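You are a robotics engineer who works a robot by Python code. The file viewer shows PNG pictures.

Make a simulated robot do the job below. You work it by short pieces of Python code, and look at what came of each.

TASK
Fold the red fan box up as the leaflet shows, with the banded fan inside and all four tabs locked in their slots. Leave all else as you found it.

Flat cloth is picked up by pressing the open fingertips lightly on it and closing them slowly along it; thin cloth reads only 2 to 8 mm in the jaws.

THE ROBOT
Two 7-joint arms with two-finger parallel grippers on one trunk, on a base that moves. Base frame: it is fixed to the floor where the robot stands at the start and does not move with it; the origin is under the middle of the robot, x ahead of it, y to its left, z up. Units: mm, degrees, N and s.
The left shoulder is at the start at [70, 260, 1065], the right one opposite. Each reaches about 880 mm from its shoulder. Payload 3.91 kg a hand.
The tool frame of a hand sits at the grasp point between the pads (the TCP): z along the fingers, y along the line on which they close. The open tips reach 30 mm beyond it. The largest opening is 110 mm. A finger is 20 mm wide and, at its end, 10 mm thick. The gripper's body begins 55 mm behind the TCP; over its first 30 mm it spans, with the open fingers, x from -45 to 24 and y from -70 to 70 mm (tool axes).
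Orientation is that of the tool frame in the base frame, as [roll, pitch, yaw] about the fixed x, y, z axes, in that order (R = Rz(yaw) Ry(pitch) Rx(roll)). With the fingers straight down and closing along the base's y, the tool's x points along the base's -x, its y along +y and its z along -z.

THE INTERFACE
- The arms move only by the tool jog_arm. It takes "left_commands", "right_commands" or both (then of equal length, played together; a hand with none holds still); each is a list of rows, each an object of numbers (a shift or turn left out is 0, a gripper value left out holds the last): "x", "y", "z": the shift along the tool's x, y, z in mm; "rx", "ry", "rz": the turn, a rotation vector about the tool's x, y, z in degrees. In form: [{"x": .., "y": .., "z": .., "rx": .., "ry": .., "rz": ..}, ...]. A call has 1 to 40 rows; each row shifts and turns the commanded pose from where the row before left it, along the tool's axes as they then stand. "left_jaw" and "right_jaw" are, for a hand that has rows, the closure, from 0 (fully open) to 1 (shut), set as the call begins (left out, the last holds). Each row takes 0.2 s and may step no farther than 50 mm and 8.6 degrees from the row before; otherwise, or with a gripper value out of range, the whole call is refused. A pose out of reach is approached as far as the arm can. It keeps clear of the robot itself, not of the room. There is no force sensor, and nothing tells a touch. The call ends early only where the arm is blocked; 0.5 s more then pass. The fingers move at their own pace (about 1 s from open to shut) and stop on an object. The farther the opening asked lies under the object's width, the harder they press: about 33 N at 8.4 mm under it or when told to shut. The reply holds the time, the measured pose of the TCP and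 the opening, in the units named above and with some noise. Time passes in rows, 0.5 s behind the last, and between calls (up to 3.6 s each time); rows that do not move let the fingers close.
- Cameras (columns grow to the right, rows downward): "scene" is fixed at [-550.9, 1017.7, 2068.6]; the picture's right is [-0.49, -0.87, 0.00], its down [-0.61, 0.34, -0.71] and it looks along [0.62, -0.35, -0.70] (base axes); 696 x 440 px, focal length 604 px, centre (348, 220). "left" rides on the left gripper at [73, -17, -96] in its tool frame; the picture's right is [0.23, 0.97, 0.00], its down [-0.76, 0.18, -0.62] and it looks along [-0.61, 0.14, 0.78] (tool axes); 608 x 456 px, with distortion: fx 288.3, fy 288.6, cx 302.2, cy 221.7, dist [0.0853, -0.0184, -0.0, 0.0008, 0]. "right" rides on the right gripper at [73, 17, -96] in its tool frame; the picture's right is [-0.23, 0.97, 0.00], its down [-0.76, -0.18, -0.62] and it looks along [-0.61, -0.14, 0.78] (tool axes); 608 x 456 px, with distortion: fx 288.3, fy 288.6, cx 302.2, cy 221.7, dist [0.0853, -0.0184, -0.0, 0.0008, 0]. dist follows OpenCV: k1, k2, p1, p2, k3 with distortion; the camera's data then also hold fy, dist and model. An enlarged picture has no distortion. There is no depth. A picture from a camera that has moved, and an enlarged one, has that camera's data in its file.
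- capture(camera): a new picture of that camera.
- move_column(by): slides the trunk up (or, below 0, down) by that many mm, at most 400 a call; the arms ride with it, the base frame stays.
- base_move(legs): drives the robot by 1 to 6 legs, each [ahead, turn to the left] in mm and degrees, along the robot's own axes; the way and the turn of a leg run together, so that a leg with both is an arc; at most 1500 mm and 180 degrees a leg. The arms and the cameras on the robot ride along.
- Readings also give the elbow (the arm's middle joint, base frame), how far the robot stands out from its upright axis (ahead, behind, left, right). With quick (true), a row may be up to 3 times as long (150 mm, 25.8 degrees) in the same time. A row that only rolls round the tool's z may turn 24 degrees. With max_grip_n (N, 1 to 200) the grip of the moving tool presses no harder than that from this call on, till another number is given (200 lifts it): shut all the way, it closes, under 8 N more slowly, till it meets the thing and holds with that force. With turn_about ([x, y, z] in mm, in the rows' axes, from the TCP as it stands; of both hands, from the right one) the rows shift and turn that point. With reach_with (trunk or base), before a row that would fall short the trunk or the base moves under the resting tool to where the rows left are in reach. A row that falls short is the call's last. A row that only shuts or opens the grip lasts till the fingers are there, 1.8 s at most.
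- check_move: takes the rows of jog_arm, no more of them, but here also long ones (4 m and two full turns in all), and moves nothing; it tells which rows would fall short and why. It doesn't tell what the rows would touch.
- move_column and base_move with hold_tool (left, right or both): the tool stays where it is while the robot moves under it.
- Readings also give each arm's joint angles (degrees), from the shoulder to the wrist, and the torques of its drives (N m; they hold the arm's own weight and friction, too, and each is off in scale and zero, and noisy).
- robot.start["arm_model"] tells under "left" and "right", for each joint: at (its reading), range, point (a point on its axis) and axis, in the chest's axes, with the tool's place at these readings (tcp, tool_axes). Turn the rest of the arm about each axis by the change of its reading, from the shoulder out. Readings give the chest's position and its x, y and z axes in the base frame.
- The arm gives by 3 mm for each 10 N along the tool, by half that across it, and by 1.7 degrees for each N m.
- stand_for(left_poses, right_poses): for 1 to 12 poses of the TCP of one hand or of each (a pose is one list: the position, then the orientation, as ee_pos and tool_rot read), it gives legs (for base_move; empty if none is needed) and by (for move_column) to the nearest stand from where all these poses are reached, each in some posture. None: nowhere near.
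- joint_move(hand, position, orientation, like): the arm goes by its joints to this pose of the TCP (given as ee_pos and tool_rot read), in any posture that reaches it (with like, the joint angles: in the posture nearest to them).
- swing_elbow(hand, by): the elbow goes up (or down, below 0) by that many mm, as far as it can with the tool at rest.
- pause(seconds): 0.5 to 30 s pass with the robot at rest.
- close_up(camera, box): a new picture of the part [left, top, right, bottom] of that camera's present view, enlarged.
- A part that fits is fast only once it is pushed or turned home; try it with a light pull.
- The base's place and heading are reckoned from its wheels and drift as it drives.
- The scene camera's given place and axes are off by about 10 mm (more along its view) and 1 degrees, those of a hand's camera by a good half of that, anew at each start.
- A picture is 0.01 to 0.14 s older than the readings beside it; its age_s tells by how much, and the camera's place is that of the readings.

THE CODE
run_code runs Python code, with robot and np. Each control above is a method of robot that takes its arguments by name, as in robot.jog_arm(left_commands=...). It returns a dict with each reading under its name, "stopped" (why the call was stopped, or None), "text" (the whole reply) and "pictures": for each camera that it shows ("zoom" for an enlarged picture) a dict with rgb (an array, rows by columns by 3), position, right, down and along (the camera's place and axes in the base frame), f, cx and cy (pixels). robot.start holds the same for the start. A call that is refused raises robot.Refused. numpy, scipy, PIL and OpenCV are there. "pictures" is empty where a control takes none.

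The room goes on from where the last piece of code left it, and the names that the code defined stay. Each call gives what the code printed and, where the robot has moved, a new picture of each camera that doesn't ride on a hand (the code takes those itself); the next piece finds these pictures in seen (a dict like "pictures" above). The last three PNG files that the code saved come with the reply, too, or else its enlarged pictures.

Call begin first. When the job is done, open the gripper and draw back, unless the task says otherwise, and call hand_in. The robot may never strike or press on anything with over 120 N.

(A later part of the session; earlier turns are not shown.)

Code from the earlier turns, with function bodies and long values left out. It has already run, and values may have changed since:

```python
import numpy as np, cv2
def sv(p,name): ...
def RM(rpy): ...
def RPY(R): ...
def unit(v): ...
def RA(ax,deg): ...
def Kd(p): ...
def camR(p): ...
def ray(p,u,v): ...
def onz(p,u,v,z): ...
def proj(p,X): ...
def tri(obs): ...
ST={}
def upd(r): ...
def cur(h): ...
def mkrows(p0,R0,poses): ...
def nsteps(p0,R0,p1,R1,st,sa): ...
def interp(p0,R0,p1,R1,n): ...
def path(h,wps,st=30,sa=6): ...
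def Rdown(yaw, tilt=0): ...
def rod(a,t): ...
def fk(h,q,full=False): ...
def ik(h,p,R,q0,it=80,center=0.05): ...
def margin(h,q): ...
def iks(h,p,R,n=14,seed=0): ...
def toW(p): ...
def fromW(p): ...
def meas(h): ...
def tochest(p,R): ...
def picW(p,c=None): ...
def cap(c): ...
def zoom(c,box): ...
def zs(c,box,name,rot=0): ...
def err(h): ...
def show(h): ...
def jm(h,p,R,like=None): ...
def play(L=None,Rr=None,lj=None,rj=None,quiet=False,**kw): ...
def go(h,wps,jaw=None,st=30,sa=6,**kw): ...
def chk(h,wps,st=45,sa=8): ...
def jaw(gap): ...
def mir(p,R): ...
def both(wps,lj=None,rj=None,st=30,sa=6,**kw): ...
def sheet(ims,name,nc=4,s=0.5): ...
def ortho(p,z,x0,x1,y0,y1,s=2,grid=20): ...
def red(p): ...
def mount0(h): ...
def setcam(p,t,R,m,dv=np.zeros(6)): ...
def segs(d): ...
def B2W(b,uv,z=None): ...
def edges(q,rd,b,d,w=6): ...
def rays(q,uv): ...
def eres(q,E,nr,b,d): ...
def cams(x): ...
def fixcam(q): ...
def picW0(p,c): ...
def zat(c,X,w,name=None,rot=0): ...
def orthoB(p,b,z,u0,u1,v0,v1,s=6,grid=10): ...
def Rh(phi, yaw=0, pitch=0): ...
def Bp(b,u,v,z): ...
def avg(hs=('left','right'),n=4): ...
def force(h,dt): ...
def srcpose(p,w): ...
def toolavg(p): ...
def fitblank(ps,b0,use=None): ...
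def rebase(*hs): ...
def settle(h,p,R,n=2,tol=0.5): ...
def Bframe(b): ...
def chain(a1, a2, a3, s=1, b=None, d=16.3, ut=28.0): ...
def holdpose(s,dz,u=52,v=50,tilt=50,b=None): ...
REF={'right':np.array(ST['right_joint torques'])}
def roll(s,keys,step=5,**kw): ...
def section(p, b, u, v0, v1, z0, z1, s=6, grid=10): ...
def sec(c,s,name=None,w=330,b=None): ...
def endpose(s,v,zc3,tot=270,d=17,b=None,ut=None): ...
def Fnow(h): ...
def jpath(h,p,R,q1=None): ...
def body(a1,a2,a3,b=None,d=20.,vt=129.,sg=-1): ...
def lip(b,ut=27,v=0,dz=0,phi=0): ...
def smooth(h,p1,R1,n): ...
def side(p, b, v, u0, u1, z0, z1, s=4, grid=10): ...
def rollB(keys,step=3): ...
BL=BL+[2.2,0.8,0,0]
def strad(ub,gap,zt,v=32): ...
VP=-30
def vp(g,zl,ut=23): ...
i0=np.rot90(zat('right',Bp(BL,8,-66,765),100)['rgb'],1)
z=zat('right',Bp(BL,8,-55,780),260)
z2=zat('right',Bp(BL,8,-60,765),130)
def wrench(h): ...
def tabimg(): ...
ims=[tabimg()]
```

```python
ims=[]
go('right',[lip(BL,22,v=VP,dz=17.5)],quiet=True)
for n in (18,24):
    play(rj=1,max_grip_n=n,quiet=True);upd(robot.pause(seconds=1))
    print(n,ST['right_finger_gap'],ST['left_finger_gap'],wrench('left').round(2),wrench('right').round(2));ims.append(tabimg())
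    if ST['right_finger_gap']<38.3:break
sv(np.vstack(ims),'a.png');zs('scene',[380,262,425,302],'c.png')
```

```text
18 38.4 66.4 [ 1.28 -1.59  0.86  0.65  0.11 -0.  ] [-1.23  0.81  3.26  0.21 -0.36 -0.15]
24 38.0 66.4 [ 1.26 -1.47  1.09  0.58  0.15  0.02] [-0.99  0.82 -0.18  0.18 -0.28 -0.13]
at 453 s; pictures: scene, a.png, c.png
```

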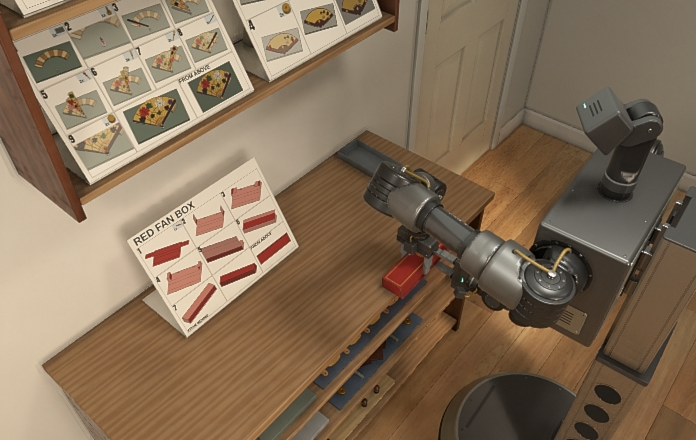

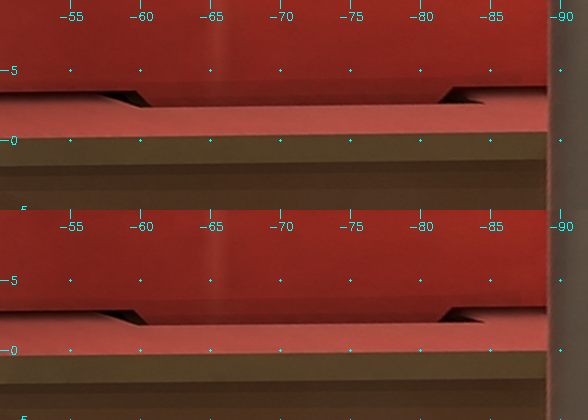

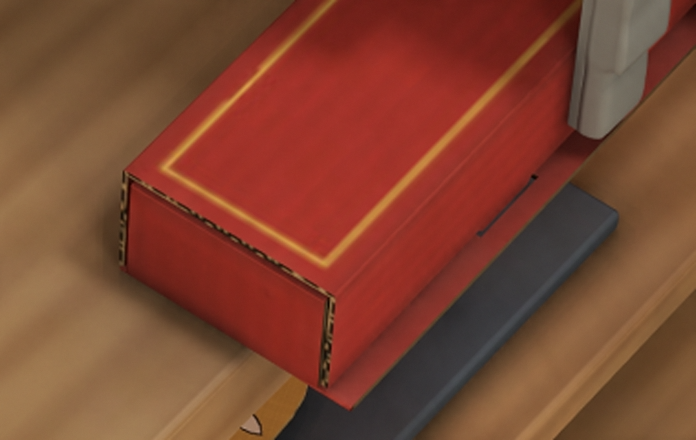

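```python
go('left',[strad(72,66,12)],quiet=True) if False else None
play(lj=jaw(76));upd(robot.pause(seconds=1));ims=[tabimg()];print(ST['right_finger_gap'])
play(rj=jaw(52),max_grip_n=200);upd(robot.pause(seconds=2));ims.append(tabimg())
sv(np.vstack(ims),'a.png');zs('scene',[380,262,425,302],'c.png');sv(np.rot90(cap('right')['rgb'],1),'b.png')
```

```text
left p [467.4  29.7 799.2] err [ 1.8 -0.5  0.7] [ 0.1  0.1 -0.2] gap 76.4 q [  96   -4 -126   94  -53    4  -87]
38.0
right p [416.4 -28.8 779.6] err [0.6 0.8 1.6] [-0.2  0.3  0.1] gap 52.0 q [ -8  -2 -59  96  62   5  83]
at 458 s; pictures: scene, a.png, c.png, b.png
```

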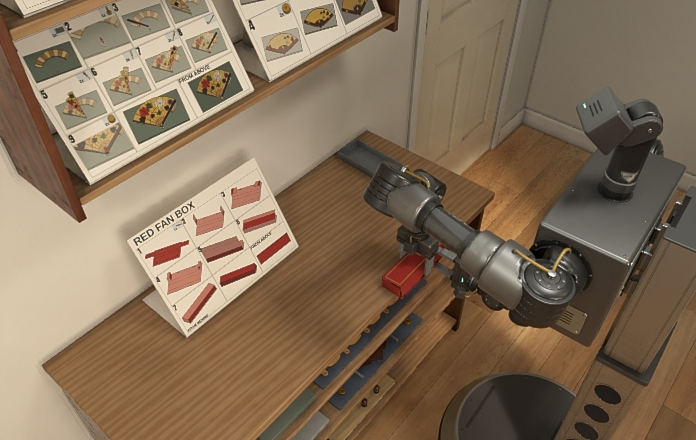

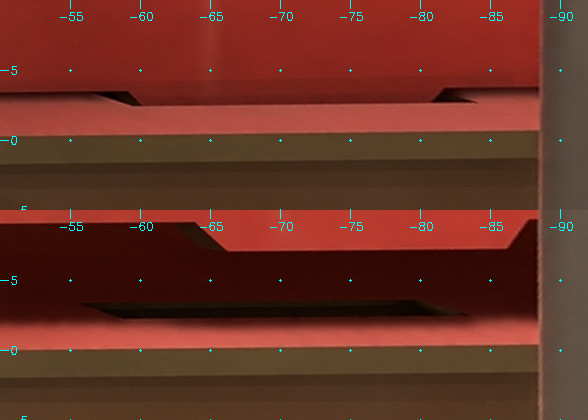

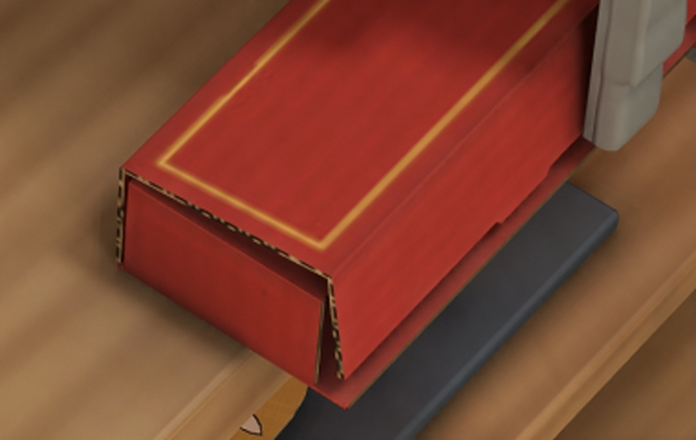

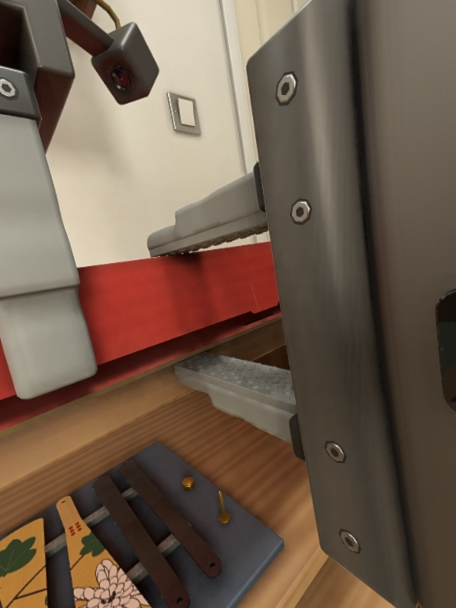

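```python
i0=tabimg()
play(lj=jaw(71));play(lj=jaw(66.5));upd(robot.pause(seconds=.7));i1=tabimg()
go('right',[lip(BL,22,v=VP,dz=17.5)],quiet=True)
def tabimg():
    z2=zat('right',Bp(BL,8,-66,765),110);return section(z2,BL,7.2,-92,-50,-5,12,s=16,grid=5)
ims=[tabimg()]
for n in (8,14):
    play(rj=1,max_grip_n=n,quiet=True);upd(robot.pause(seconds=1))
    print(n,ST['right_finger_gap'],ST['left_finger_gap'],wrench('left').round(2),wrench('right').round(2));ims.append(tabimg())
sv(np.vstack(ims),'a.png');zs('scene',[380,262,425,302],'c.png')
```

```text
left p [467.3  29.9 799.1] err [ 1.7 -0.3  0.6] [ 0.3 -0.  -0.1] gap 68.7 q [  96   -4 -126   94  -53    4  -86]
left p [467.4  30.2 799. ] err [ 1.8 -0.1  0.5] [ 0.3 -0.  -0. ] gap 66.3 q [  96   -4 -126   94  -53    4  -86]
8 39.1 66.2 [ 1.24 -2.27 -2.68  0.84  0.26 -0.04] [-0.88  0.42 -0.09  0.01 -0.65  0.04]
14 38.2 66.2 [ 1.45 -2.21 -2.24  0.85  0.2  -0.04] [-1.26  1.46  0.39  0.1  -0.12 -0.57]
at 464 s; pictures: scene, a.png, c.png
```

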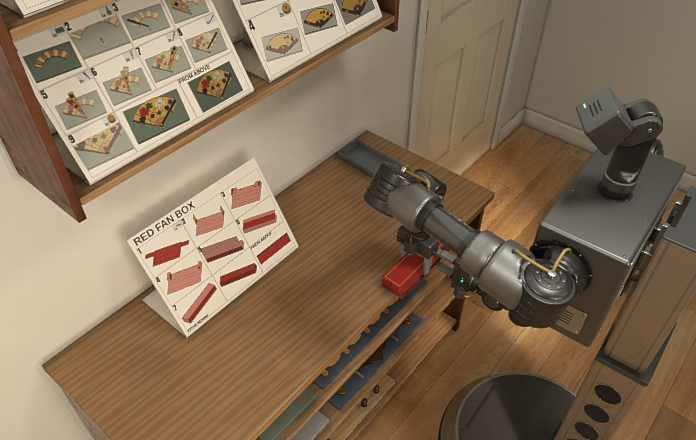

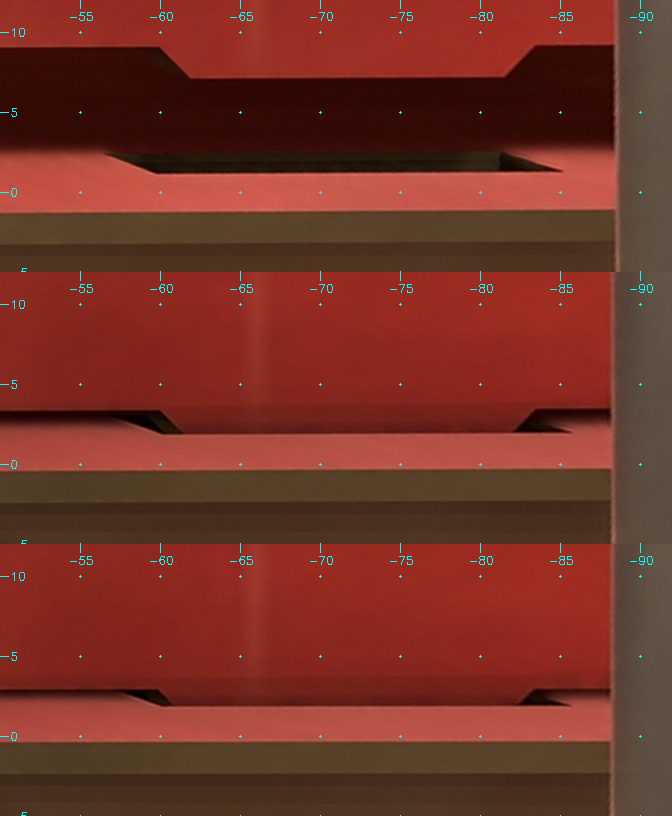

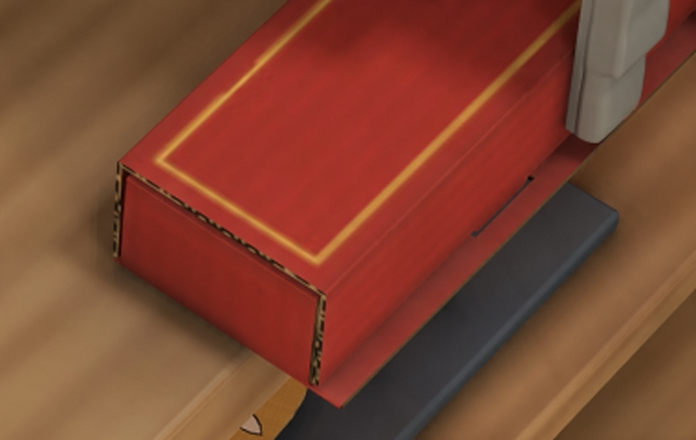

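```python
upd(robot.pause(seconds=10))
play(lj=jaw(74),quiet=True);upd(robot.pause(seconds=1.5));ims=[tabimg()];print(ST['right_finger_gap'])
for n in (6,3,1):
    play(rj=1,max_grip_n=n,quiet=True);upd(robot.pause(seconds=1.5))
    print(n,ST['right_finger_gap'],ST['left_finger_gap'],wrench('right').round(2));ims.append(tabimg())
sv(np.vstack(ims),'a.png');zs('scene',[380,262,425,302],'c.png')
```

```text
38.1
6 38.2 73.9 [-1.42  0.45  0.67  0.   -0.14 -0.1 ]
3 39.0 73.9 [-1.45  0.6   0.64  0.05 -0.12 -0.19]
1 39.0 73.9 [-1.31  0.65  0.5   0.04 -0.13 -0.2 ]
at 482 s; pictures: scene, a.png, c.png
```

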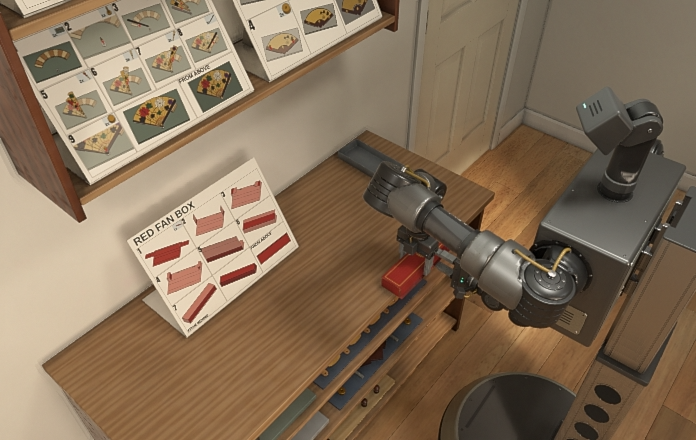

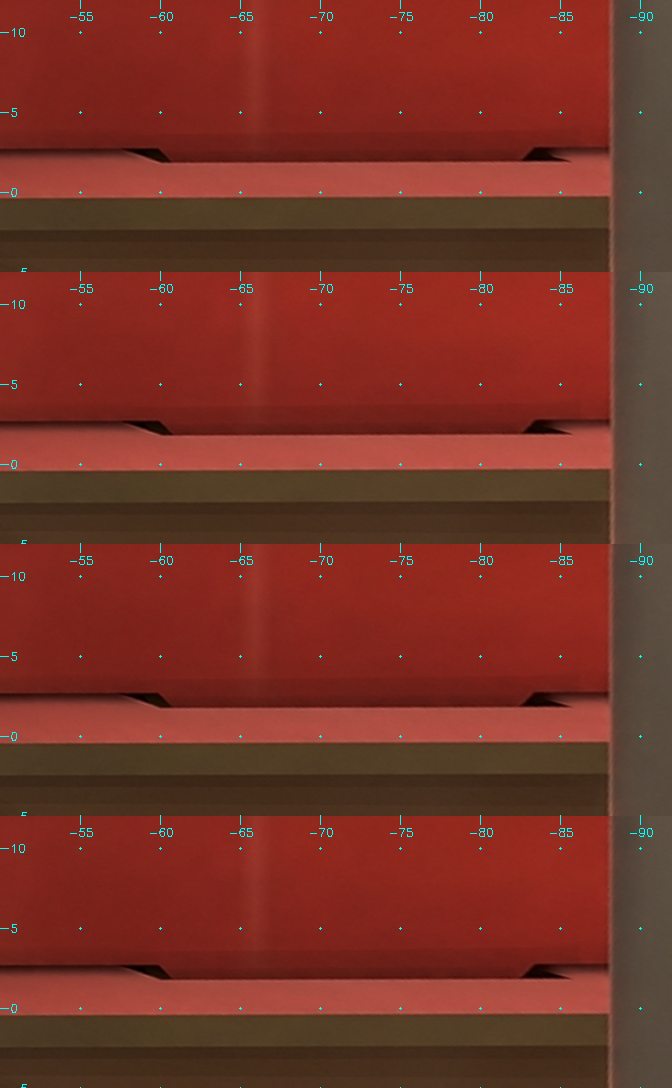

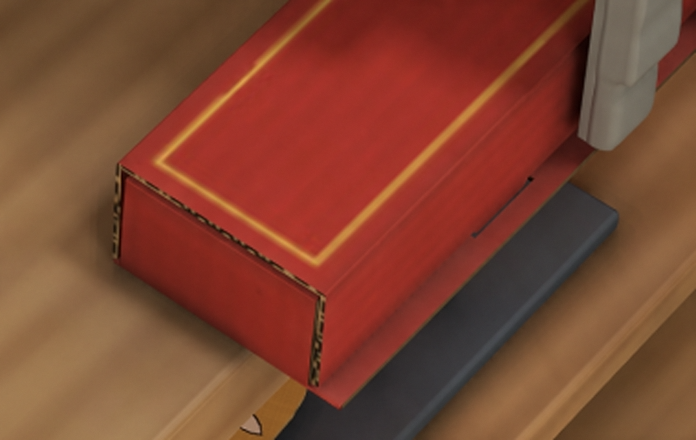

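```python
ims=[]
play(rj=jaw(43),max_grip_n=200,quiet=True);ims.append(tabimg());print(ST['right_finger_gap'])
upd(robot.pause(seconds=2));ims.append(tabimg());print(ST['right_finger_gap'])
upd(robot.pause(seconds=5));ims.append(tabimg());print(ST['right_finger_gap'])
sv(np.vstack(ims),'a.png');zs('scene',[380,262,425,302],'c.png');sv(np.rot90(zat('right',Bp(BL,8,-55,780),260)['rgb'],1),'b.png')
```

```text
42.9
42.9
42.9
at 490 s; pictures: scene, a.png, c.png, b.png
```

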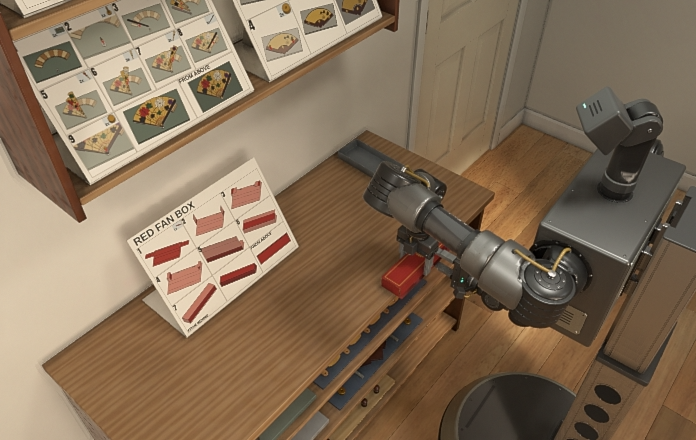

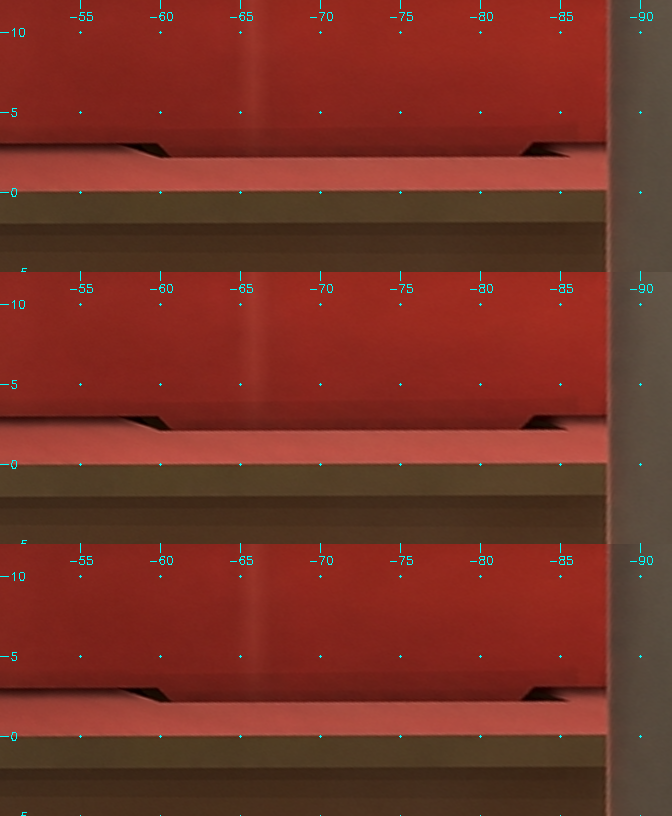

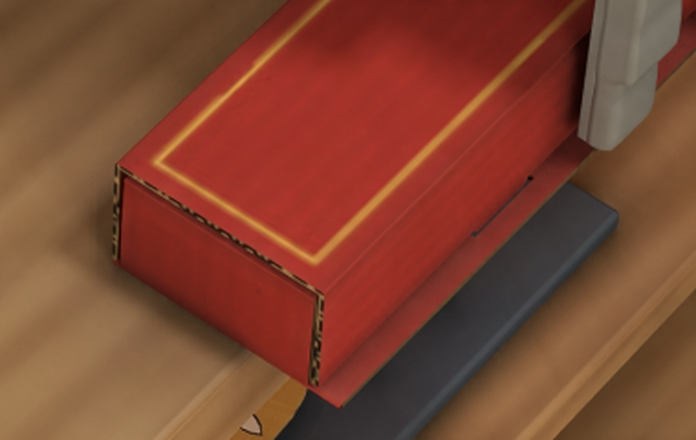

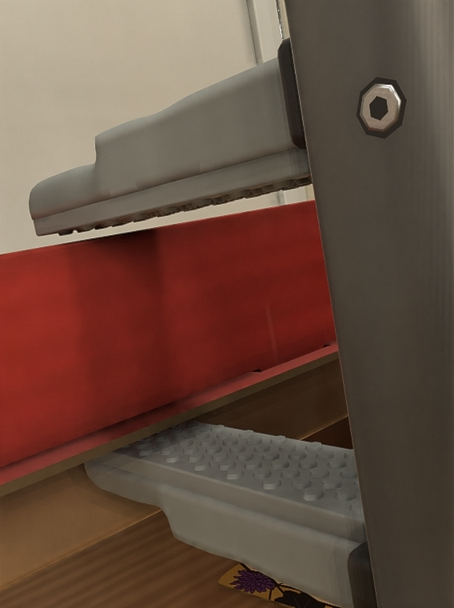

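```python
play(lj=jaw(88),rj=jaw(54),quiet=True)
p,R=cur('left');go('left',[(p+[0,0,70],R)],st=10);go('left',[([520,200,930],Rdown(135))])
go('right',[lip(BL,-18,v=VP,dz=18.5)],st=8)
chk('right',[lip(BL,-18,v=104,dz=18.5),lip(BL,22,v=104,dz=18.5)])
go('right',[lip(BL,-18,v=104,dz=18.5)],st=15);upd(robot.pause(seconds=.5))
def tabimg(s=-1):
    z2=zat('right',Bp(BL,8,s*69+3,765),110);return section(z2,BL,7.2,s*69-23,s*69+19,-5,12,s=16,grid=5)
sv(tabimg(1),'a.png');sv(np.rot90(cap('right')['rgb'],1),'b.png');zs('scene',[370,215,480,305],'c.png')
```

```text
left p [468.6  28.3 868.8] err [ 3.  -1.9  0.3] [ 0.3 -0.  -0. ] gap 88.0 q [ 105   -2 -122  100  -55   10  -83]
left p [522.5 200.1 931.9] err [2.5 0.1 1.9] [ 0.1 -0.1 -0.2] gap 88.0 q [ 112   22 -123  103  -62   14  -57]
right p [375.8 -26.6 780. ] err [-0.1  1.1  1. ] [-0.3 -0.2 -0. ] gap 53.6 q [-12  -1 -63  98  65   9  82]
4 right hand would fall short: row 2, 3 (row 2: the arm would meet the robot's body; short by 45.0 mm and 0.0 degrees; no clear posture reaches the last pose from here; it does with the tool turned by [-11.0, 28.0, 0.0] degrees about the base axes; with reach_with the robot looks for a place from which the rows are in reach)
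time_s: 497.9
left_ee_pos: [336.6, 470.1, 932.7]
left_tool_rot: [-179.8, 0.0, -22.3]
left_finger_gap: 88.0
left_joint angles: [111.4, 21.8, -123.0, 102.9, -62.0, 14.0, -57.4]
left_joint torques: [24.24, 0.07, 4.34, -2.36, 0.17, 0.13, -0.2]
left_elbow: [159.7, 598.1, 1294.0]
right_ee_pos: [269.8, 260.8, 777.7]
right_tool_rot: [90.0, 0.2, 110.3]
right_finger_gap: 53.6
right_joint angles: [-4.2, -7.3, -73.8, 86.4, 76.9, 5.5, 86.3]
right_joint torques: [3.3, -11.69, -1.86, 8.51, -0.36, 1.29, 0.04]
right_elbow: [53.3, -61.8, 809.5]
right hand out of reach, approached as far as the arm can: row 5 (row 5: the arm would meet the robot's body; short by 16.0 mm and 0.0 degrees)
right joints allow a turn about the tool's z of: [0.0, -260.0]
trunk travel left (down, up): [-690.0, 250.0]
robot x, y, heading: [-64.6, 86.6, 23.6]
stands out: [616.0, 284.0, 451.0, 324.0]
chest position: [-67.5, 82.4, 1178.9]
chest axes: [[0.9155, 0.4024, -0.0001], [-0.4024, 0.9155, 0.0001], [0.0001, 0.0, 1.0]]
Traceback (most recent call last):
  File "code88", line 5, in <module>
    go('right',[lip(BL,-18,v=104,dz=18.5)],st=15);upd(robot.pause(seconds=.5))
    ~~^^^^^^^^^^^^^^^^^^^^^^^^^^^^^^^^^^^^^^^^^^^
RuntimeError: move stopped
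at 498 s; pictures: scene
```

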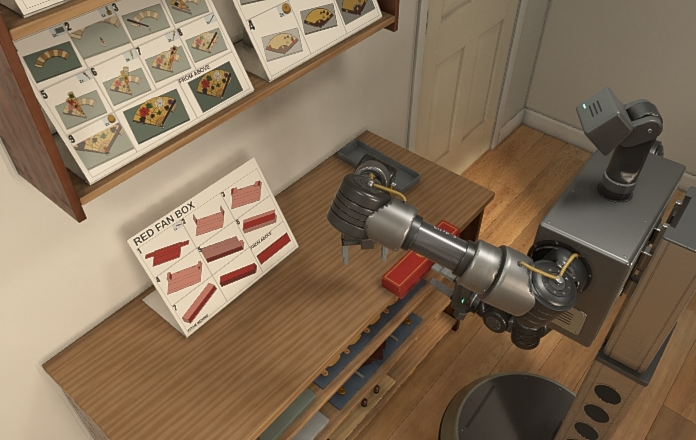

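```python
rebase('right');show('right')
go('right',[lip(BL,-18,v=20,dz=22)],st=8);upd(robot.pause(seconds=.5))
def tabimg(s=-1,c='right',w=110):
    z2=zat(c,Bp(BL,8,s*69,765),w);return section(z2,BL,7.2,s*69-23,s*69+23,-5,12,s=16,grid=5)
sv(np.vstack([tabimg(1,w=130),tabimg(-1,w=80)]),'a.png');sv(np.rot90(cap('right')['rgb'],1),'b.png');zs('scene',[370,215,480,305],'c.png')
```

```text
right p [378.1  32.  777.7] err [0. 0. 0.] [0. 0. 0.] gap 53.6 q [ -4  -7 -74  86  77   6  86]
right p [378.5  21.8 784.1] err [ 0.4 -0.3  1.6] [0.1 0.3 0.4] gap 53.6 q [ -5  -6 -72  90  75   5  84]
at 499 s; pictures: scene, a.png, b.png, c.png
```

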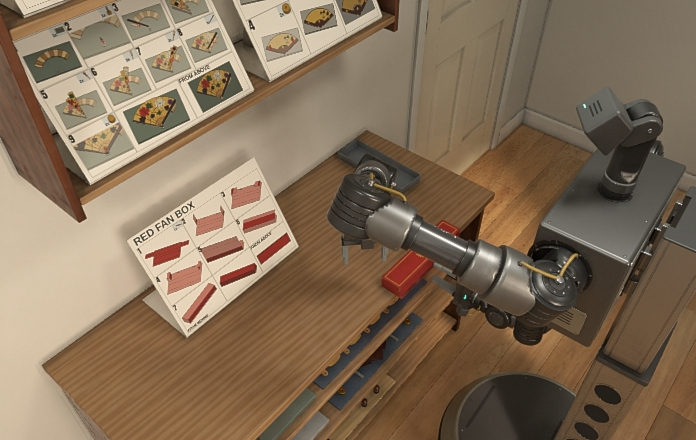

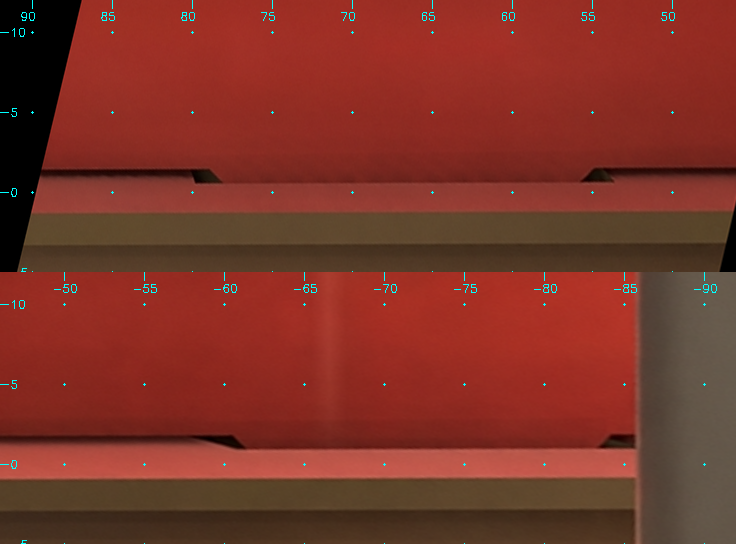

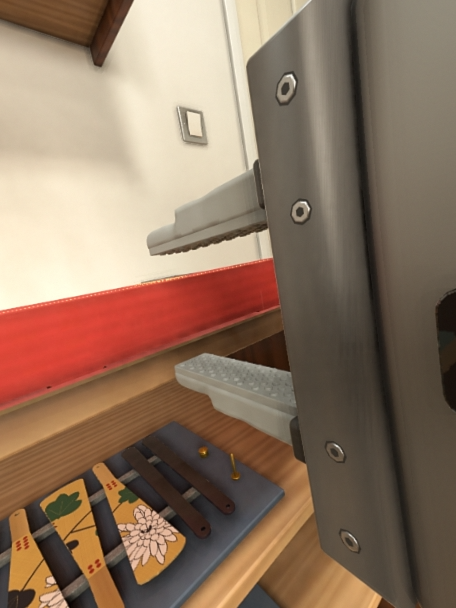

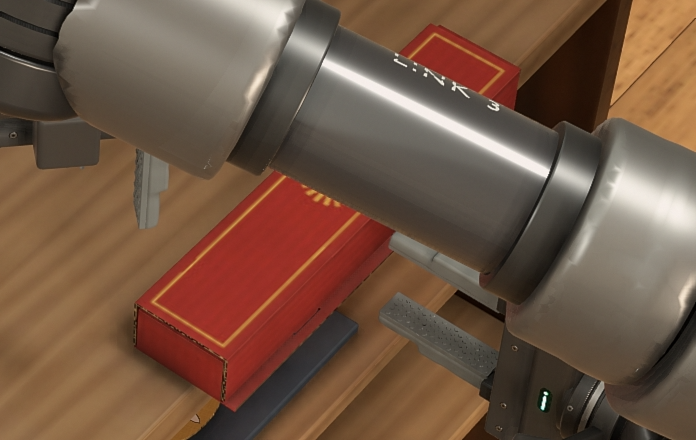

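```python
wps=[lip(BL,-30,v=-10,dz=22),lip(BL,-30,v=0,dz=16,phi=90)]
t=chk('right',wps+[lip(BL,7,v=0,dz=16,phi=90),lip(BL,80,v=0,dz=16,phi=90)])
assert 'every row' in t
go('right',wps,st=10);play(rj=0);upd(robot.pause(seconds=.5))
p=cap('right');sv(np.rot90(p['rgb'],2),'a.png')
ims=[]
for s in(1,-1):
    z=zat('right',Bp(BL,8,s*69,759.5),110);ims.append(np.rot90(z['rgb'],2))
sheet(ims,'b.png',nc=2,s=1)
```

```text
16 every row is in reach
right p [365.    3.1 779.1] err [-0.2  0.4  2.6] [0.1 0.2 0.2] gap 53.6 q [-11  -4 -67  94  68  10  -7]
right p [365.2   3.5 778.8] err [-0.1  0.7  2.3] [-0.   0.   0.2] gap 110.2 q [-11  -4 -67  94  68  10  -7]
at 505 s; pictures: scene, a.png, b.png
```

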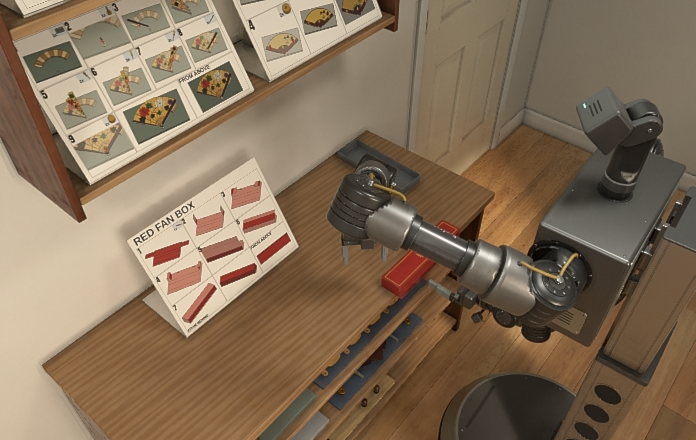

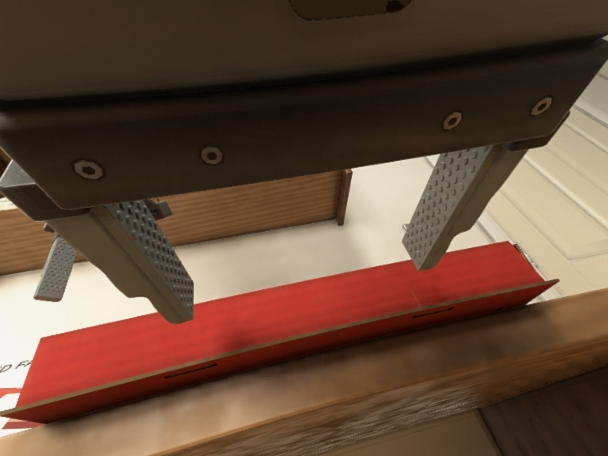

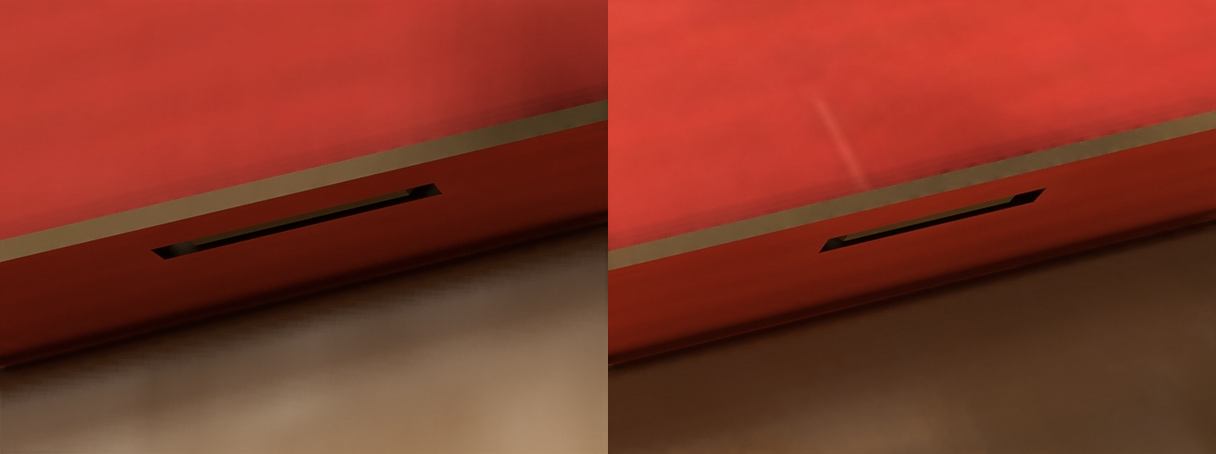

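```python
settle('right',*lip(BL,-10,v=0,dz=17,phi=90));REF['right']=np.array(ST['right_joint torques'])
go('right',[lip(BL,4,v=0,dz=17,phi=90)],st=5)
go('right',[lip(BL,25,v=0,dz=17,phi=90)],st=2.5);print(Fnow('right').round(1))
go('right',[lip(BL,79,v=0,dz=17,phi=90)],st=3.5);print(Fnow('right').round(1))
go('right',[lip(BL,50,v=0,dz=18,phi=90)],st=6)
go('right',[lip(BL,-10,v=-30,dz=60,phi=90)],st=15)
go('left',[([560,60,930],Rdown(180,-5))],jaw=0);upd(robot.pause(seconds=.5))
p1=cap('left');sv(p1,'a.png');sv(ortho(p1,798.2,470,600,-170,170,s=3,grid=10),'b.png')
```

```text
right settled [ 1.   0.4 -2. ]
right p [398.    1.9 779.3] err [-1.2  0.7  1.8] [ 0.1 -0.1 -0. ] gap 110.2 q [ -8  -5 -64  92  66   8  -6]
right p [420.    1.3 777.4] err [-0.2  1.  -0.1] [ 0.2 -0.2  0.1] gap 110.2 q [ -6  -5 -62  90  65   6  -5]
[-6.9 -1.2  0.7]
right p [475.3  -1.4 777. ] err [ 1.2  0.8 -0.5] [ 0.1 -0.2 -0. ] gap 110.2 q [  0  -7 -58  85  61   3  -2]
[-12.4  -0.6  -0.3]
right p [445.9   1.2 777.9] err [ 0.7  2.  -0.6] [ 0.1 -0.1 -0. ] gap 110.2 q [ -3  -6 -61  88  64   4  -4]
right p [383.4 -27.6 819.5] err [-0.5  0.5 -1. ] [ 0.2 -0.2  0.1] gap 110.2 q [-10   0 -66 106  67   4 -15]
left p [560.6  57.3 929.4] err [ 0.6 -2.7 -0.6] [ 0.2  0.1 -0.3] gap 110.1 q [ 105    3 -114   85  -68   12   -9]
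at 518 s; pictures: scene, a.png, b.png
```

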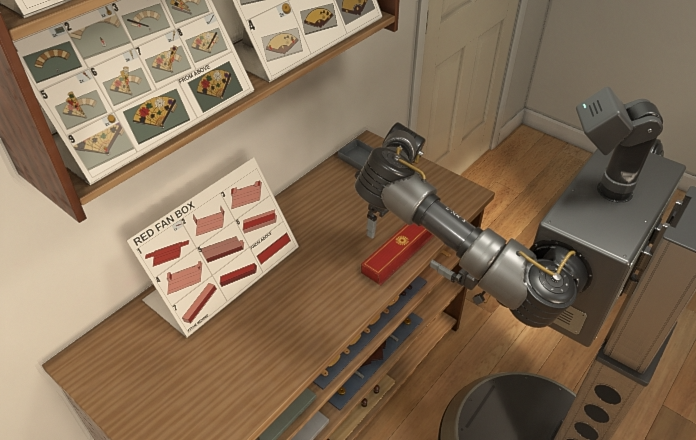

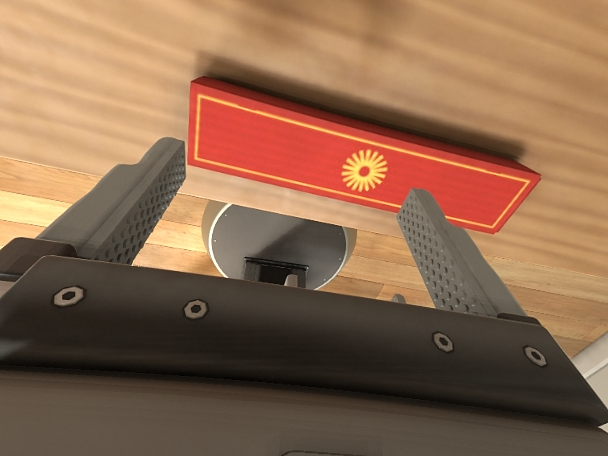

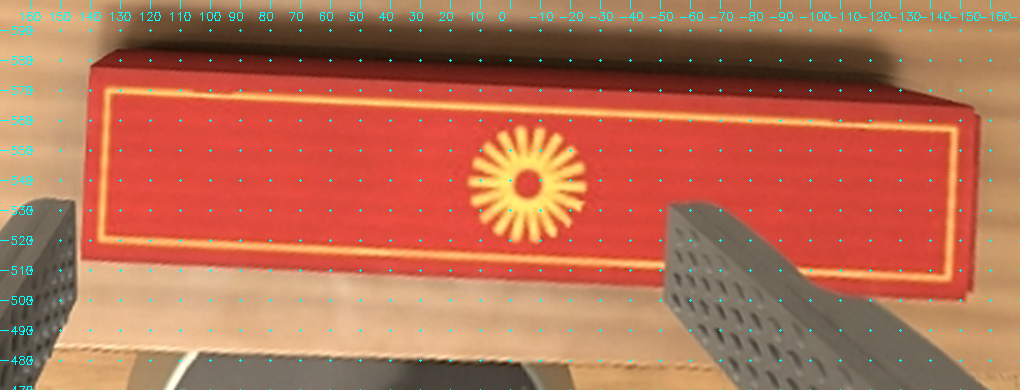

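```python
BL=np.array([539-40.3,-6+1.8,-2.6,761.5])
Rp=Rdown(180+BL[2])
for v in(69,-69):
    go('left',[(Bp(BL,18,v,798.2+30+25),Rp)],jaw=1,st=20);settle('left',Bp(BL,18,v,798.2+30+5),Rp)
    REF['left']=np.array(ST['left_joint torques'])
    for dz in(2,0,-1.5,-3,-4,-5,-6):
        go('left',[(Bp(BL,18,v,828.2+dz),Rp)],st=2,quiet=True);F=Fnow('left');print(v,dz,meas('left')[0][2].round(1),F.round(1))
        if F[2]>10:break
    upd(robot.pause(seconds=2))
    go('left',[(Bp(BL,18,v,828.2+4),Rp)],st=2,quiet=True);go('left',[(Bp(BL,18,v,828.2+25),Rp)],st=10,quiet=True)
go('left',[([520,60,940],Rp),([480,280,960],Rdown(180))],jaw=None)
t=chk('right',[lip(BL,-25,v=-30,dz=85,phi=60),lip(BL,-25,v=-30,dz=85,phi=0)])
```

```text
left p [520.8  63.4 853.9] err [ 0.9 -0.6  0.7] [ 0.2  0.2 -0.2] gap 0.2 q [  97    4 -116   88  -65    8   -9]
left settled [ 0.4 -0.3  0.9]
69 2 829.5 [ 1.  -0.  -0.4]
69 0 829.0 [0.3 1.5 5.5]
69 -1.5 828.9 [0.5 2.4 8.9]
69 -3 828.8 [-1.1  1.3 13.3]
left p [513.4 -75.2 852.7] err [-0.1 -1.2 -0.5] [ 0.2 -0.2  0. ] gap 0.2 q [  95  -17 -116   67  -66   15   -7]
left settled [-0.8 -0.6  0.7]
-69 2 829.9 [-0.3  0.4  0.1]
-69 0 828.4 [-1.   0.5  2.6]
-69 -1.5 828.3 [-1.   0.9  6.9]
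-69 -3 828.2 [-1.3  1.2  9.3]
-69 -4 828.2 [-1.4  1.3 11.8]
left p [480.1 280.7 961.2] err [0.1 0.7 1.2] [-0.2 -0.2 -0.2] gap 0.2 q [ 113   38 -116  115  -72   11  -17]
12 every row is in reach
at 541 s; pictures: scene
```

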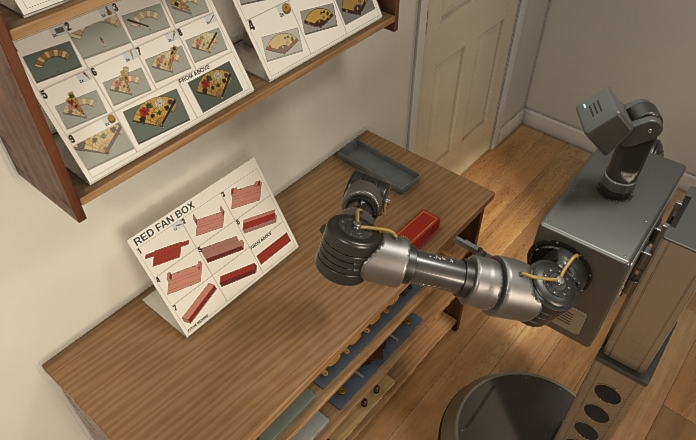

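```python
go('right',[lip(BL,-45,v=-30,dz=85,phi=90),lip(BL,-45,v=-30,dz=85,phi=0)],jaw=jaw(54))
go('right',[lip(BL,-48,v=5,dz=40,phi=0)],st=12)
play(lj=0,quiet=True);upd(robot.pause(seconds=20))
sv(np.vstack([tabimg(1,w=110),tabimg(-1,w=80)]),'a.png')
sv(np.rot90(cap('right')['rgb'],1),'b.png')
go('left',[([470,330,960],Rdown(215)),([380,400,1000],Rdown(215))])
zs('scene',[345,195,465,295],'c.png')
```

```text
right p [420.9 -30.4 844.7] err [-1.5  0.4 -0.8] [ 0.4 -0.   0.1] gap 53.9 q [-11  -4 -55 110  56   0  70]
right p [419.1   4.1 799.9] err [-1.9 -0.3 -0.6] [ 0.2 -0.   0. ] gap 53.9 q [ -8  -7 -60  96  62   6  79]
left p [ 379.9  403.4 1000. ] err [-0.1  3.4  0. ] [-0.2 -0.4 -0.1] gap 109.9 q [ 131   62 -125  132  -79   14   10]
at 570 s; pictures: scene, a.png, b.png, c.png
```

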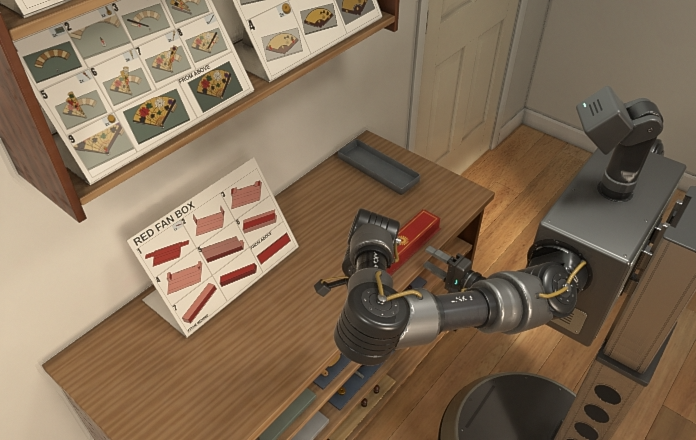

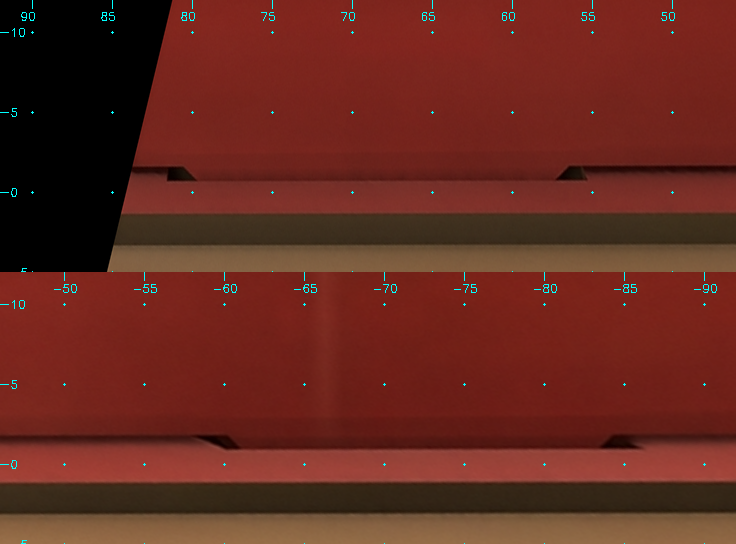

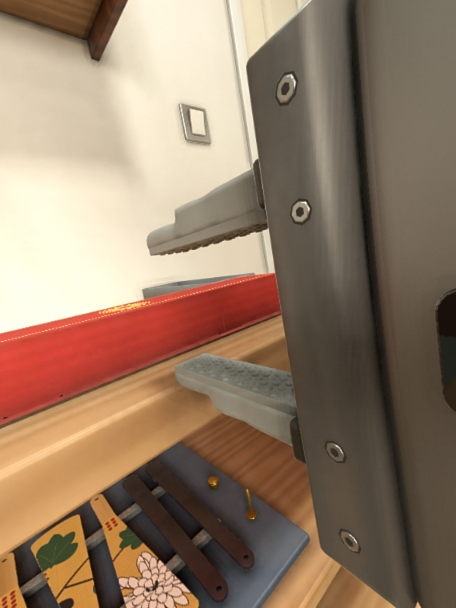

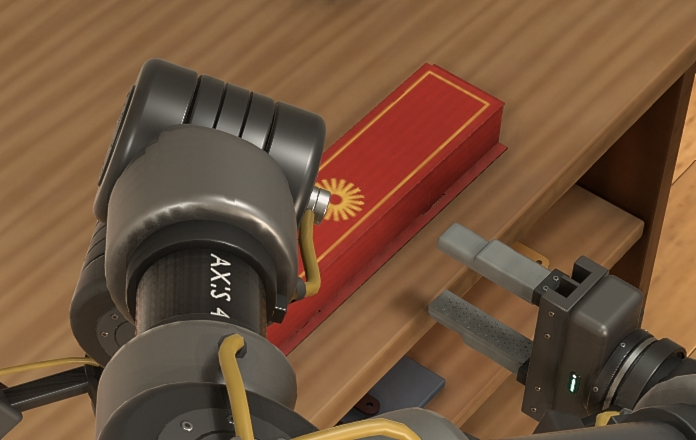

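```python
go('right',[lip(BL,-75,v=-150,dz=45,phi=0)],st=20)
ims=[]
for s in(1,-1):
    Rv=Rdown(180+BL[2],-15)
    pc=Bp(BL,60,s*147,1000)-Rv@np.array([73,-17,-96.])
    t=chk('left',[([480,250,950],Rdown(180)),(pc,Rv)] if s>0 else [(pc,Rv)])
    if 'every row' not in t: break
    go('left',[([480,250,950],Rdown(180)),(pc,Rv)] if s>0 else [(pc,Rv)]);upd(robot.pause(seconds=.5))
    z=zat('left',Bp(BL,40,s*147,798),130);print(z['position'])
    ims.append(orthoB(z,BL,797,-5,85,s*147-25,s*147+25,s=8,grid=5))
sv(np.hstack(ims),'a.png')
z=zat('right',Bp(BL,8,-145,780),110);sv(np.rot90(z['rgb'],1),'b.png')
```

```text
right p [ 384.8 -151.   807. ] err [-2.2 -1.7  1.5] [0.3 0.1 0.1] gap 53.9 q [-14  16 -57 116  61   0  84]
9 every row is in reach
left p [516.9 125.3 888.7] err [-2.   0.3  0.3] [-0.  -0.2 -0.1] gap 109.9 q [ 104   14 -120  110  -61  -11    0]
[ 563.94  138.7  1001.8 ]
7 left hand would fall short: row 7 (row 7: joint 2, 5 at its end (1 is at the shoulder); short by 21.0 mm and 0.0 degrees; no clear posture reaches the last pose from here; it does with the tool turned by [-6.0, -14.0, -3.0] degrees about the base axes; with reach_with the robot looks for a place from which the rows are in reach)
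at 576 s; pictures: scene, a.png, b.png
```

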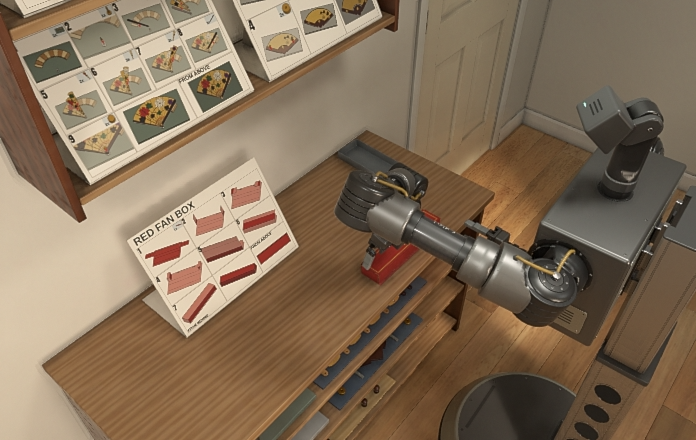

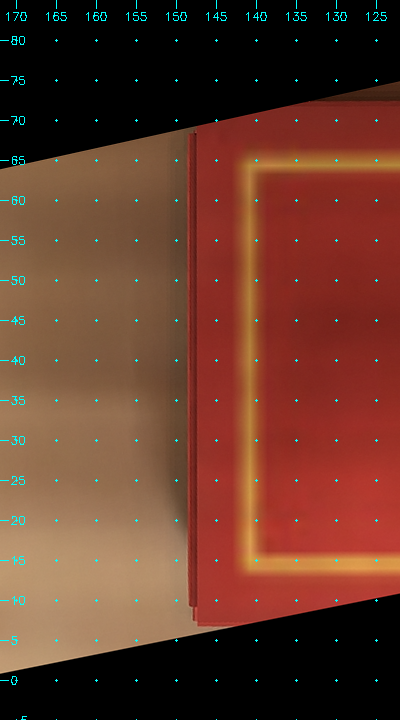

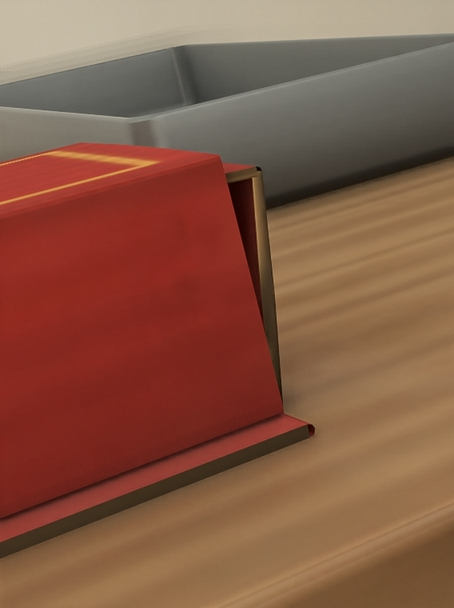

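```python
go('right',[lip(BL,-60,v=-222,dz=40,phi=0)],st=15);upd(robot.pause(seconds=.5))
go('right',[lip(BL,-60,v=-245,dz=40,phi=0)],st=15);upd(robot.pause(seconds=.5))
z=zat('right',Bp(BL,10,-148,780),130);print(z['position'],Bp(BL,10,-148,780))
sv(section(z,BL,10.3,-170,-120,-8,45,s=12,grid=5),'a.png');sv(np.rot90(cap('right')['rgb'],1),'b.png')
```

```text
right p [ 398.2 -222.5  798.7] err [-0.5 -0.6 -1.8] [0.3 0.1 0.1] gap 53.9 q [-15  26 -52 118  59  -2  94]
right p [ 398.1 -243.7  798.9] err [ 0.4  1.1 -1.6] [ 0.3 -0.   0.1] gap 53.9 q [-16  29 -50 118  59  -2  96]
[ 301.13 -167.11  818.49] [ 501.98 -152.5   780.  ]
at 579 s; pictures: scene, a.png, b.png
```

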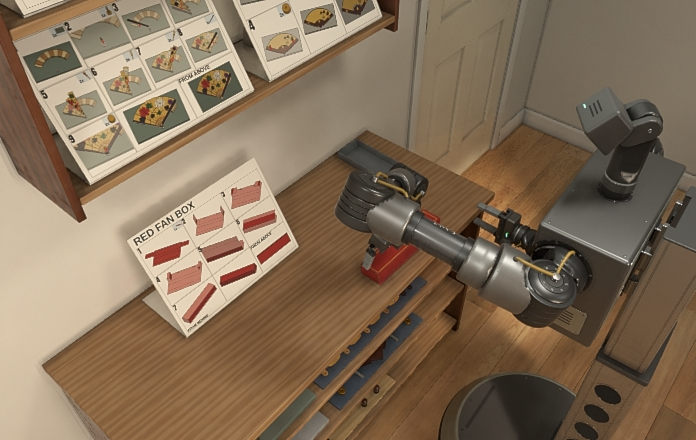

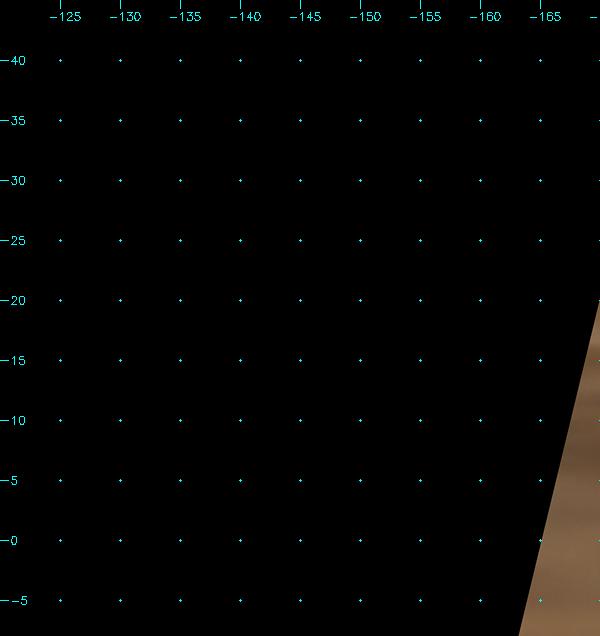

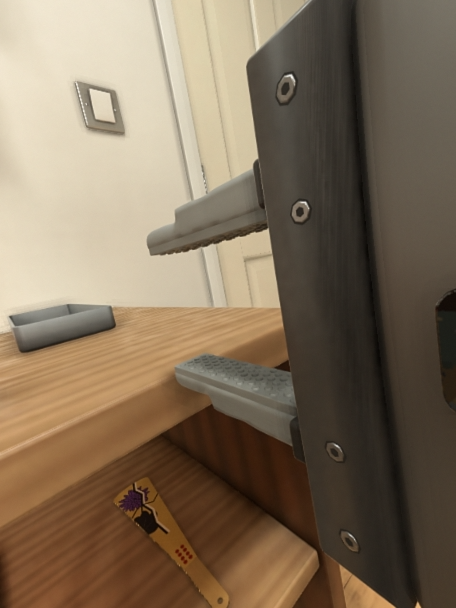

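```python
wps=[lip(BL,-65,v=-160,dz=70,phi=90),lip(BL,-60,v=-135,dz=70,phi=180)]
assert 'every row' in chk('right',wps)
go('right',wps);upd(robot.pause(seconds=.5))
z=zat('right',Bp(BL,25,-148,780),120);print(z['position'])
sv(section(z,BL,10.3,-170,-120,-8,45,s=12,grid=5),'a.png');sv(np.rot90(z['rgb'],-1),'b.png')
```

```text
24 every row is in reach
right p [ 402.9 -134.6  830.5] err [0.3 0.3 0. ] [0.1 0.2 0. ] gap 53.9 q [  -7   16  -65  119   69   -5 -100]
[ 299.93 -203.05  811.33]
at 586 s; pictures: scene, a.png, b.png
```

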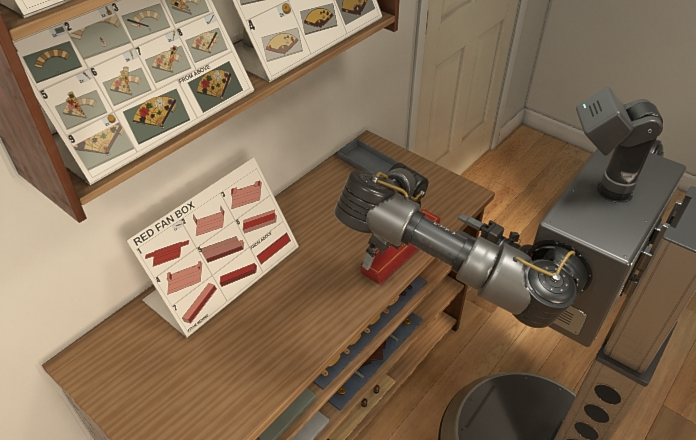

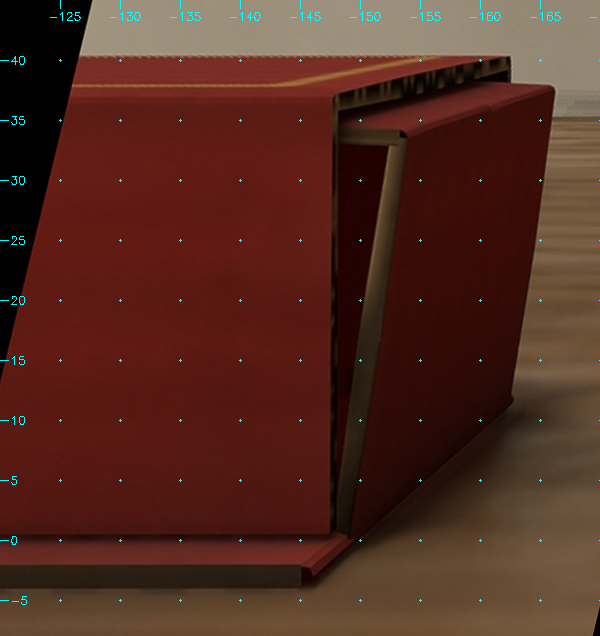

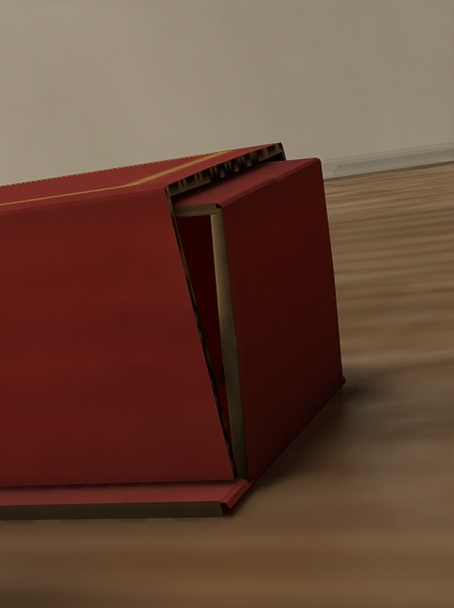

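```python
go('left',[([500,260,960],Rdown(180))],jaw=1)
go('right',[([400,-260,930],mir([0,0,0],Rh(200))[1])],jaw=1)
Re=Rdown(-90+BL[2],-60)
qr=jpath('right',np.array([500,-280,930.]),Re)
```

```text
left p [498.3 261.  960.6] err [-1.7  1.   0.6] [-0.2 -0.2 -0.1] gap 0.1 q [ 116   32 -123  110  -66   14  -16]
right p [ 398.5 -262.   930.1] err [-1.5 -2.   0.1] [ 0.5 -0.1  0.2] gap 0.1 q [ -18   30  -40  144   52  -20 -119]
[ -18.4   30.4  -39.5  143.9   51.5  -20.3 -118.7] [  69.   65.  -80.   99.  -43.   37. -133.]
   [ 397. -267.  929.] [ 1.   -0.01  0.  ]
   [ 436. -180.  972.] [0.91 0.34 0.25]
   [ 445. -114.  979.] [0.68 0.67 0.3 ]
   [450. -91. 956.] [0.42 0.89 0.17]
   [ 465. -120.  924.] [ 0.22  0.97 -0.08]
   [ 486. -192.  911.] [ 0.1   0.94 -0.32]
   [ 500. -287.  929.] [ 0.05  0.86 -0.5 ]
at 590 s; pictures: scene
```

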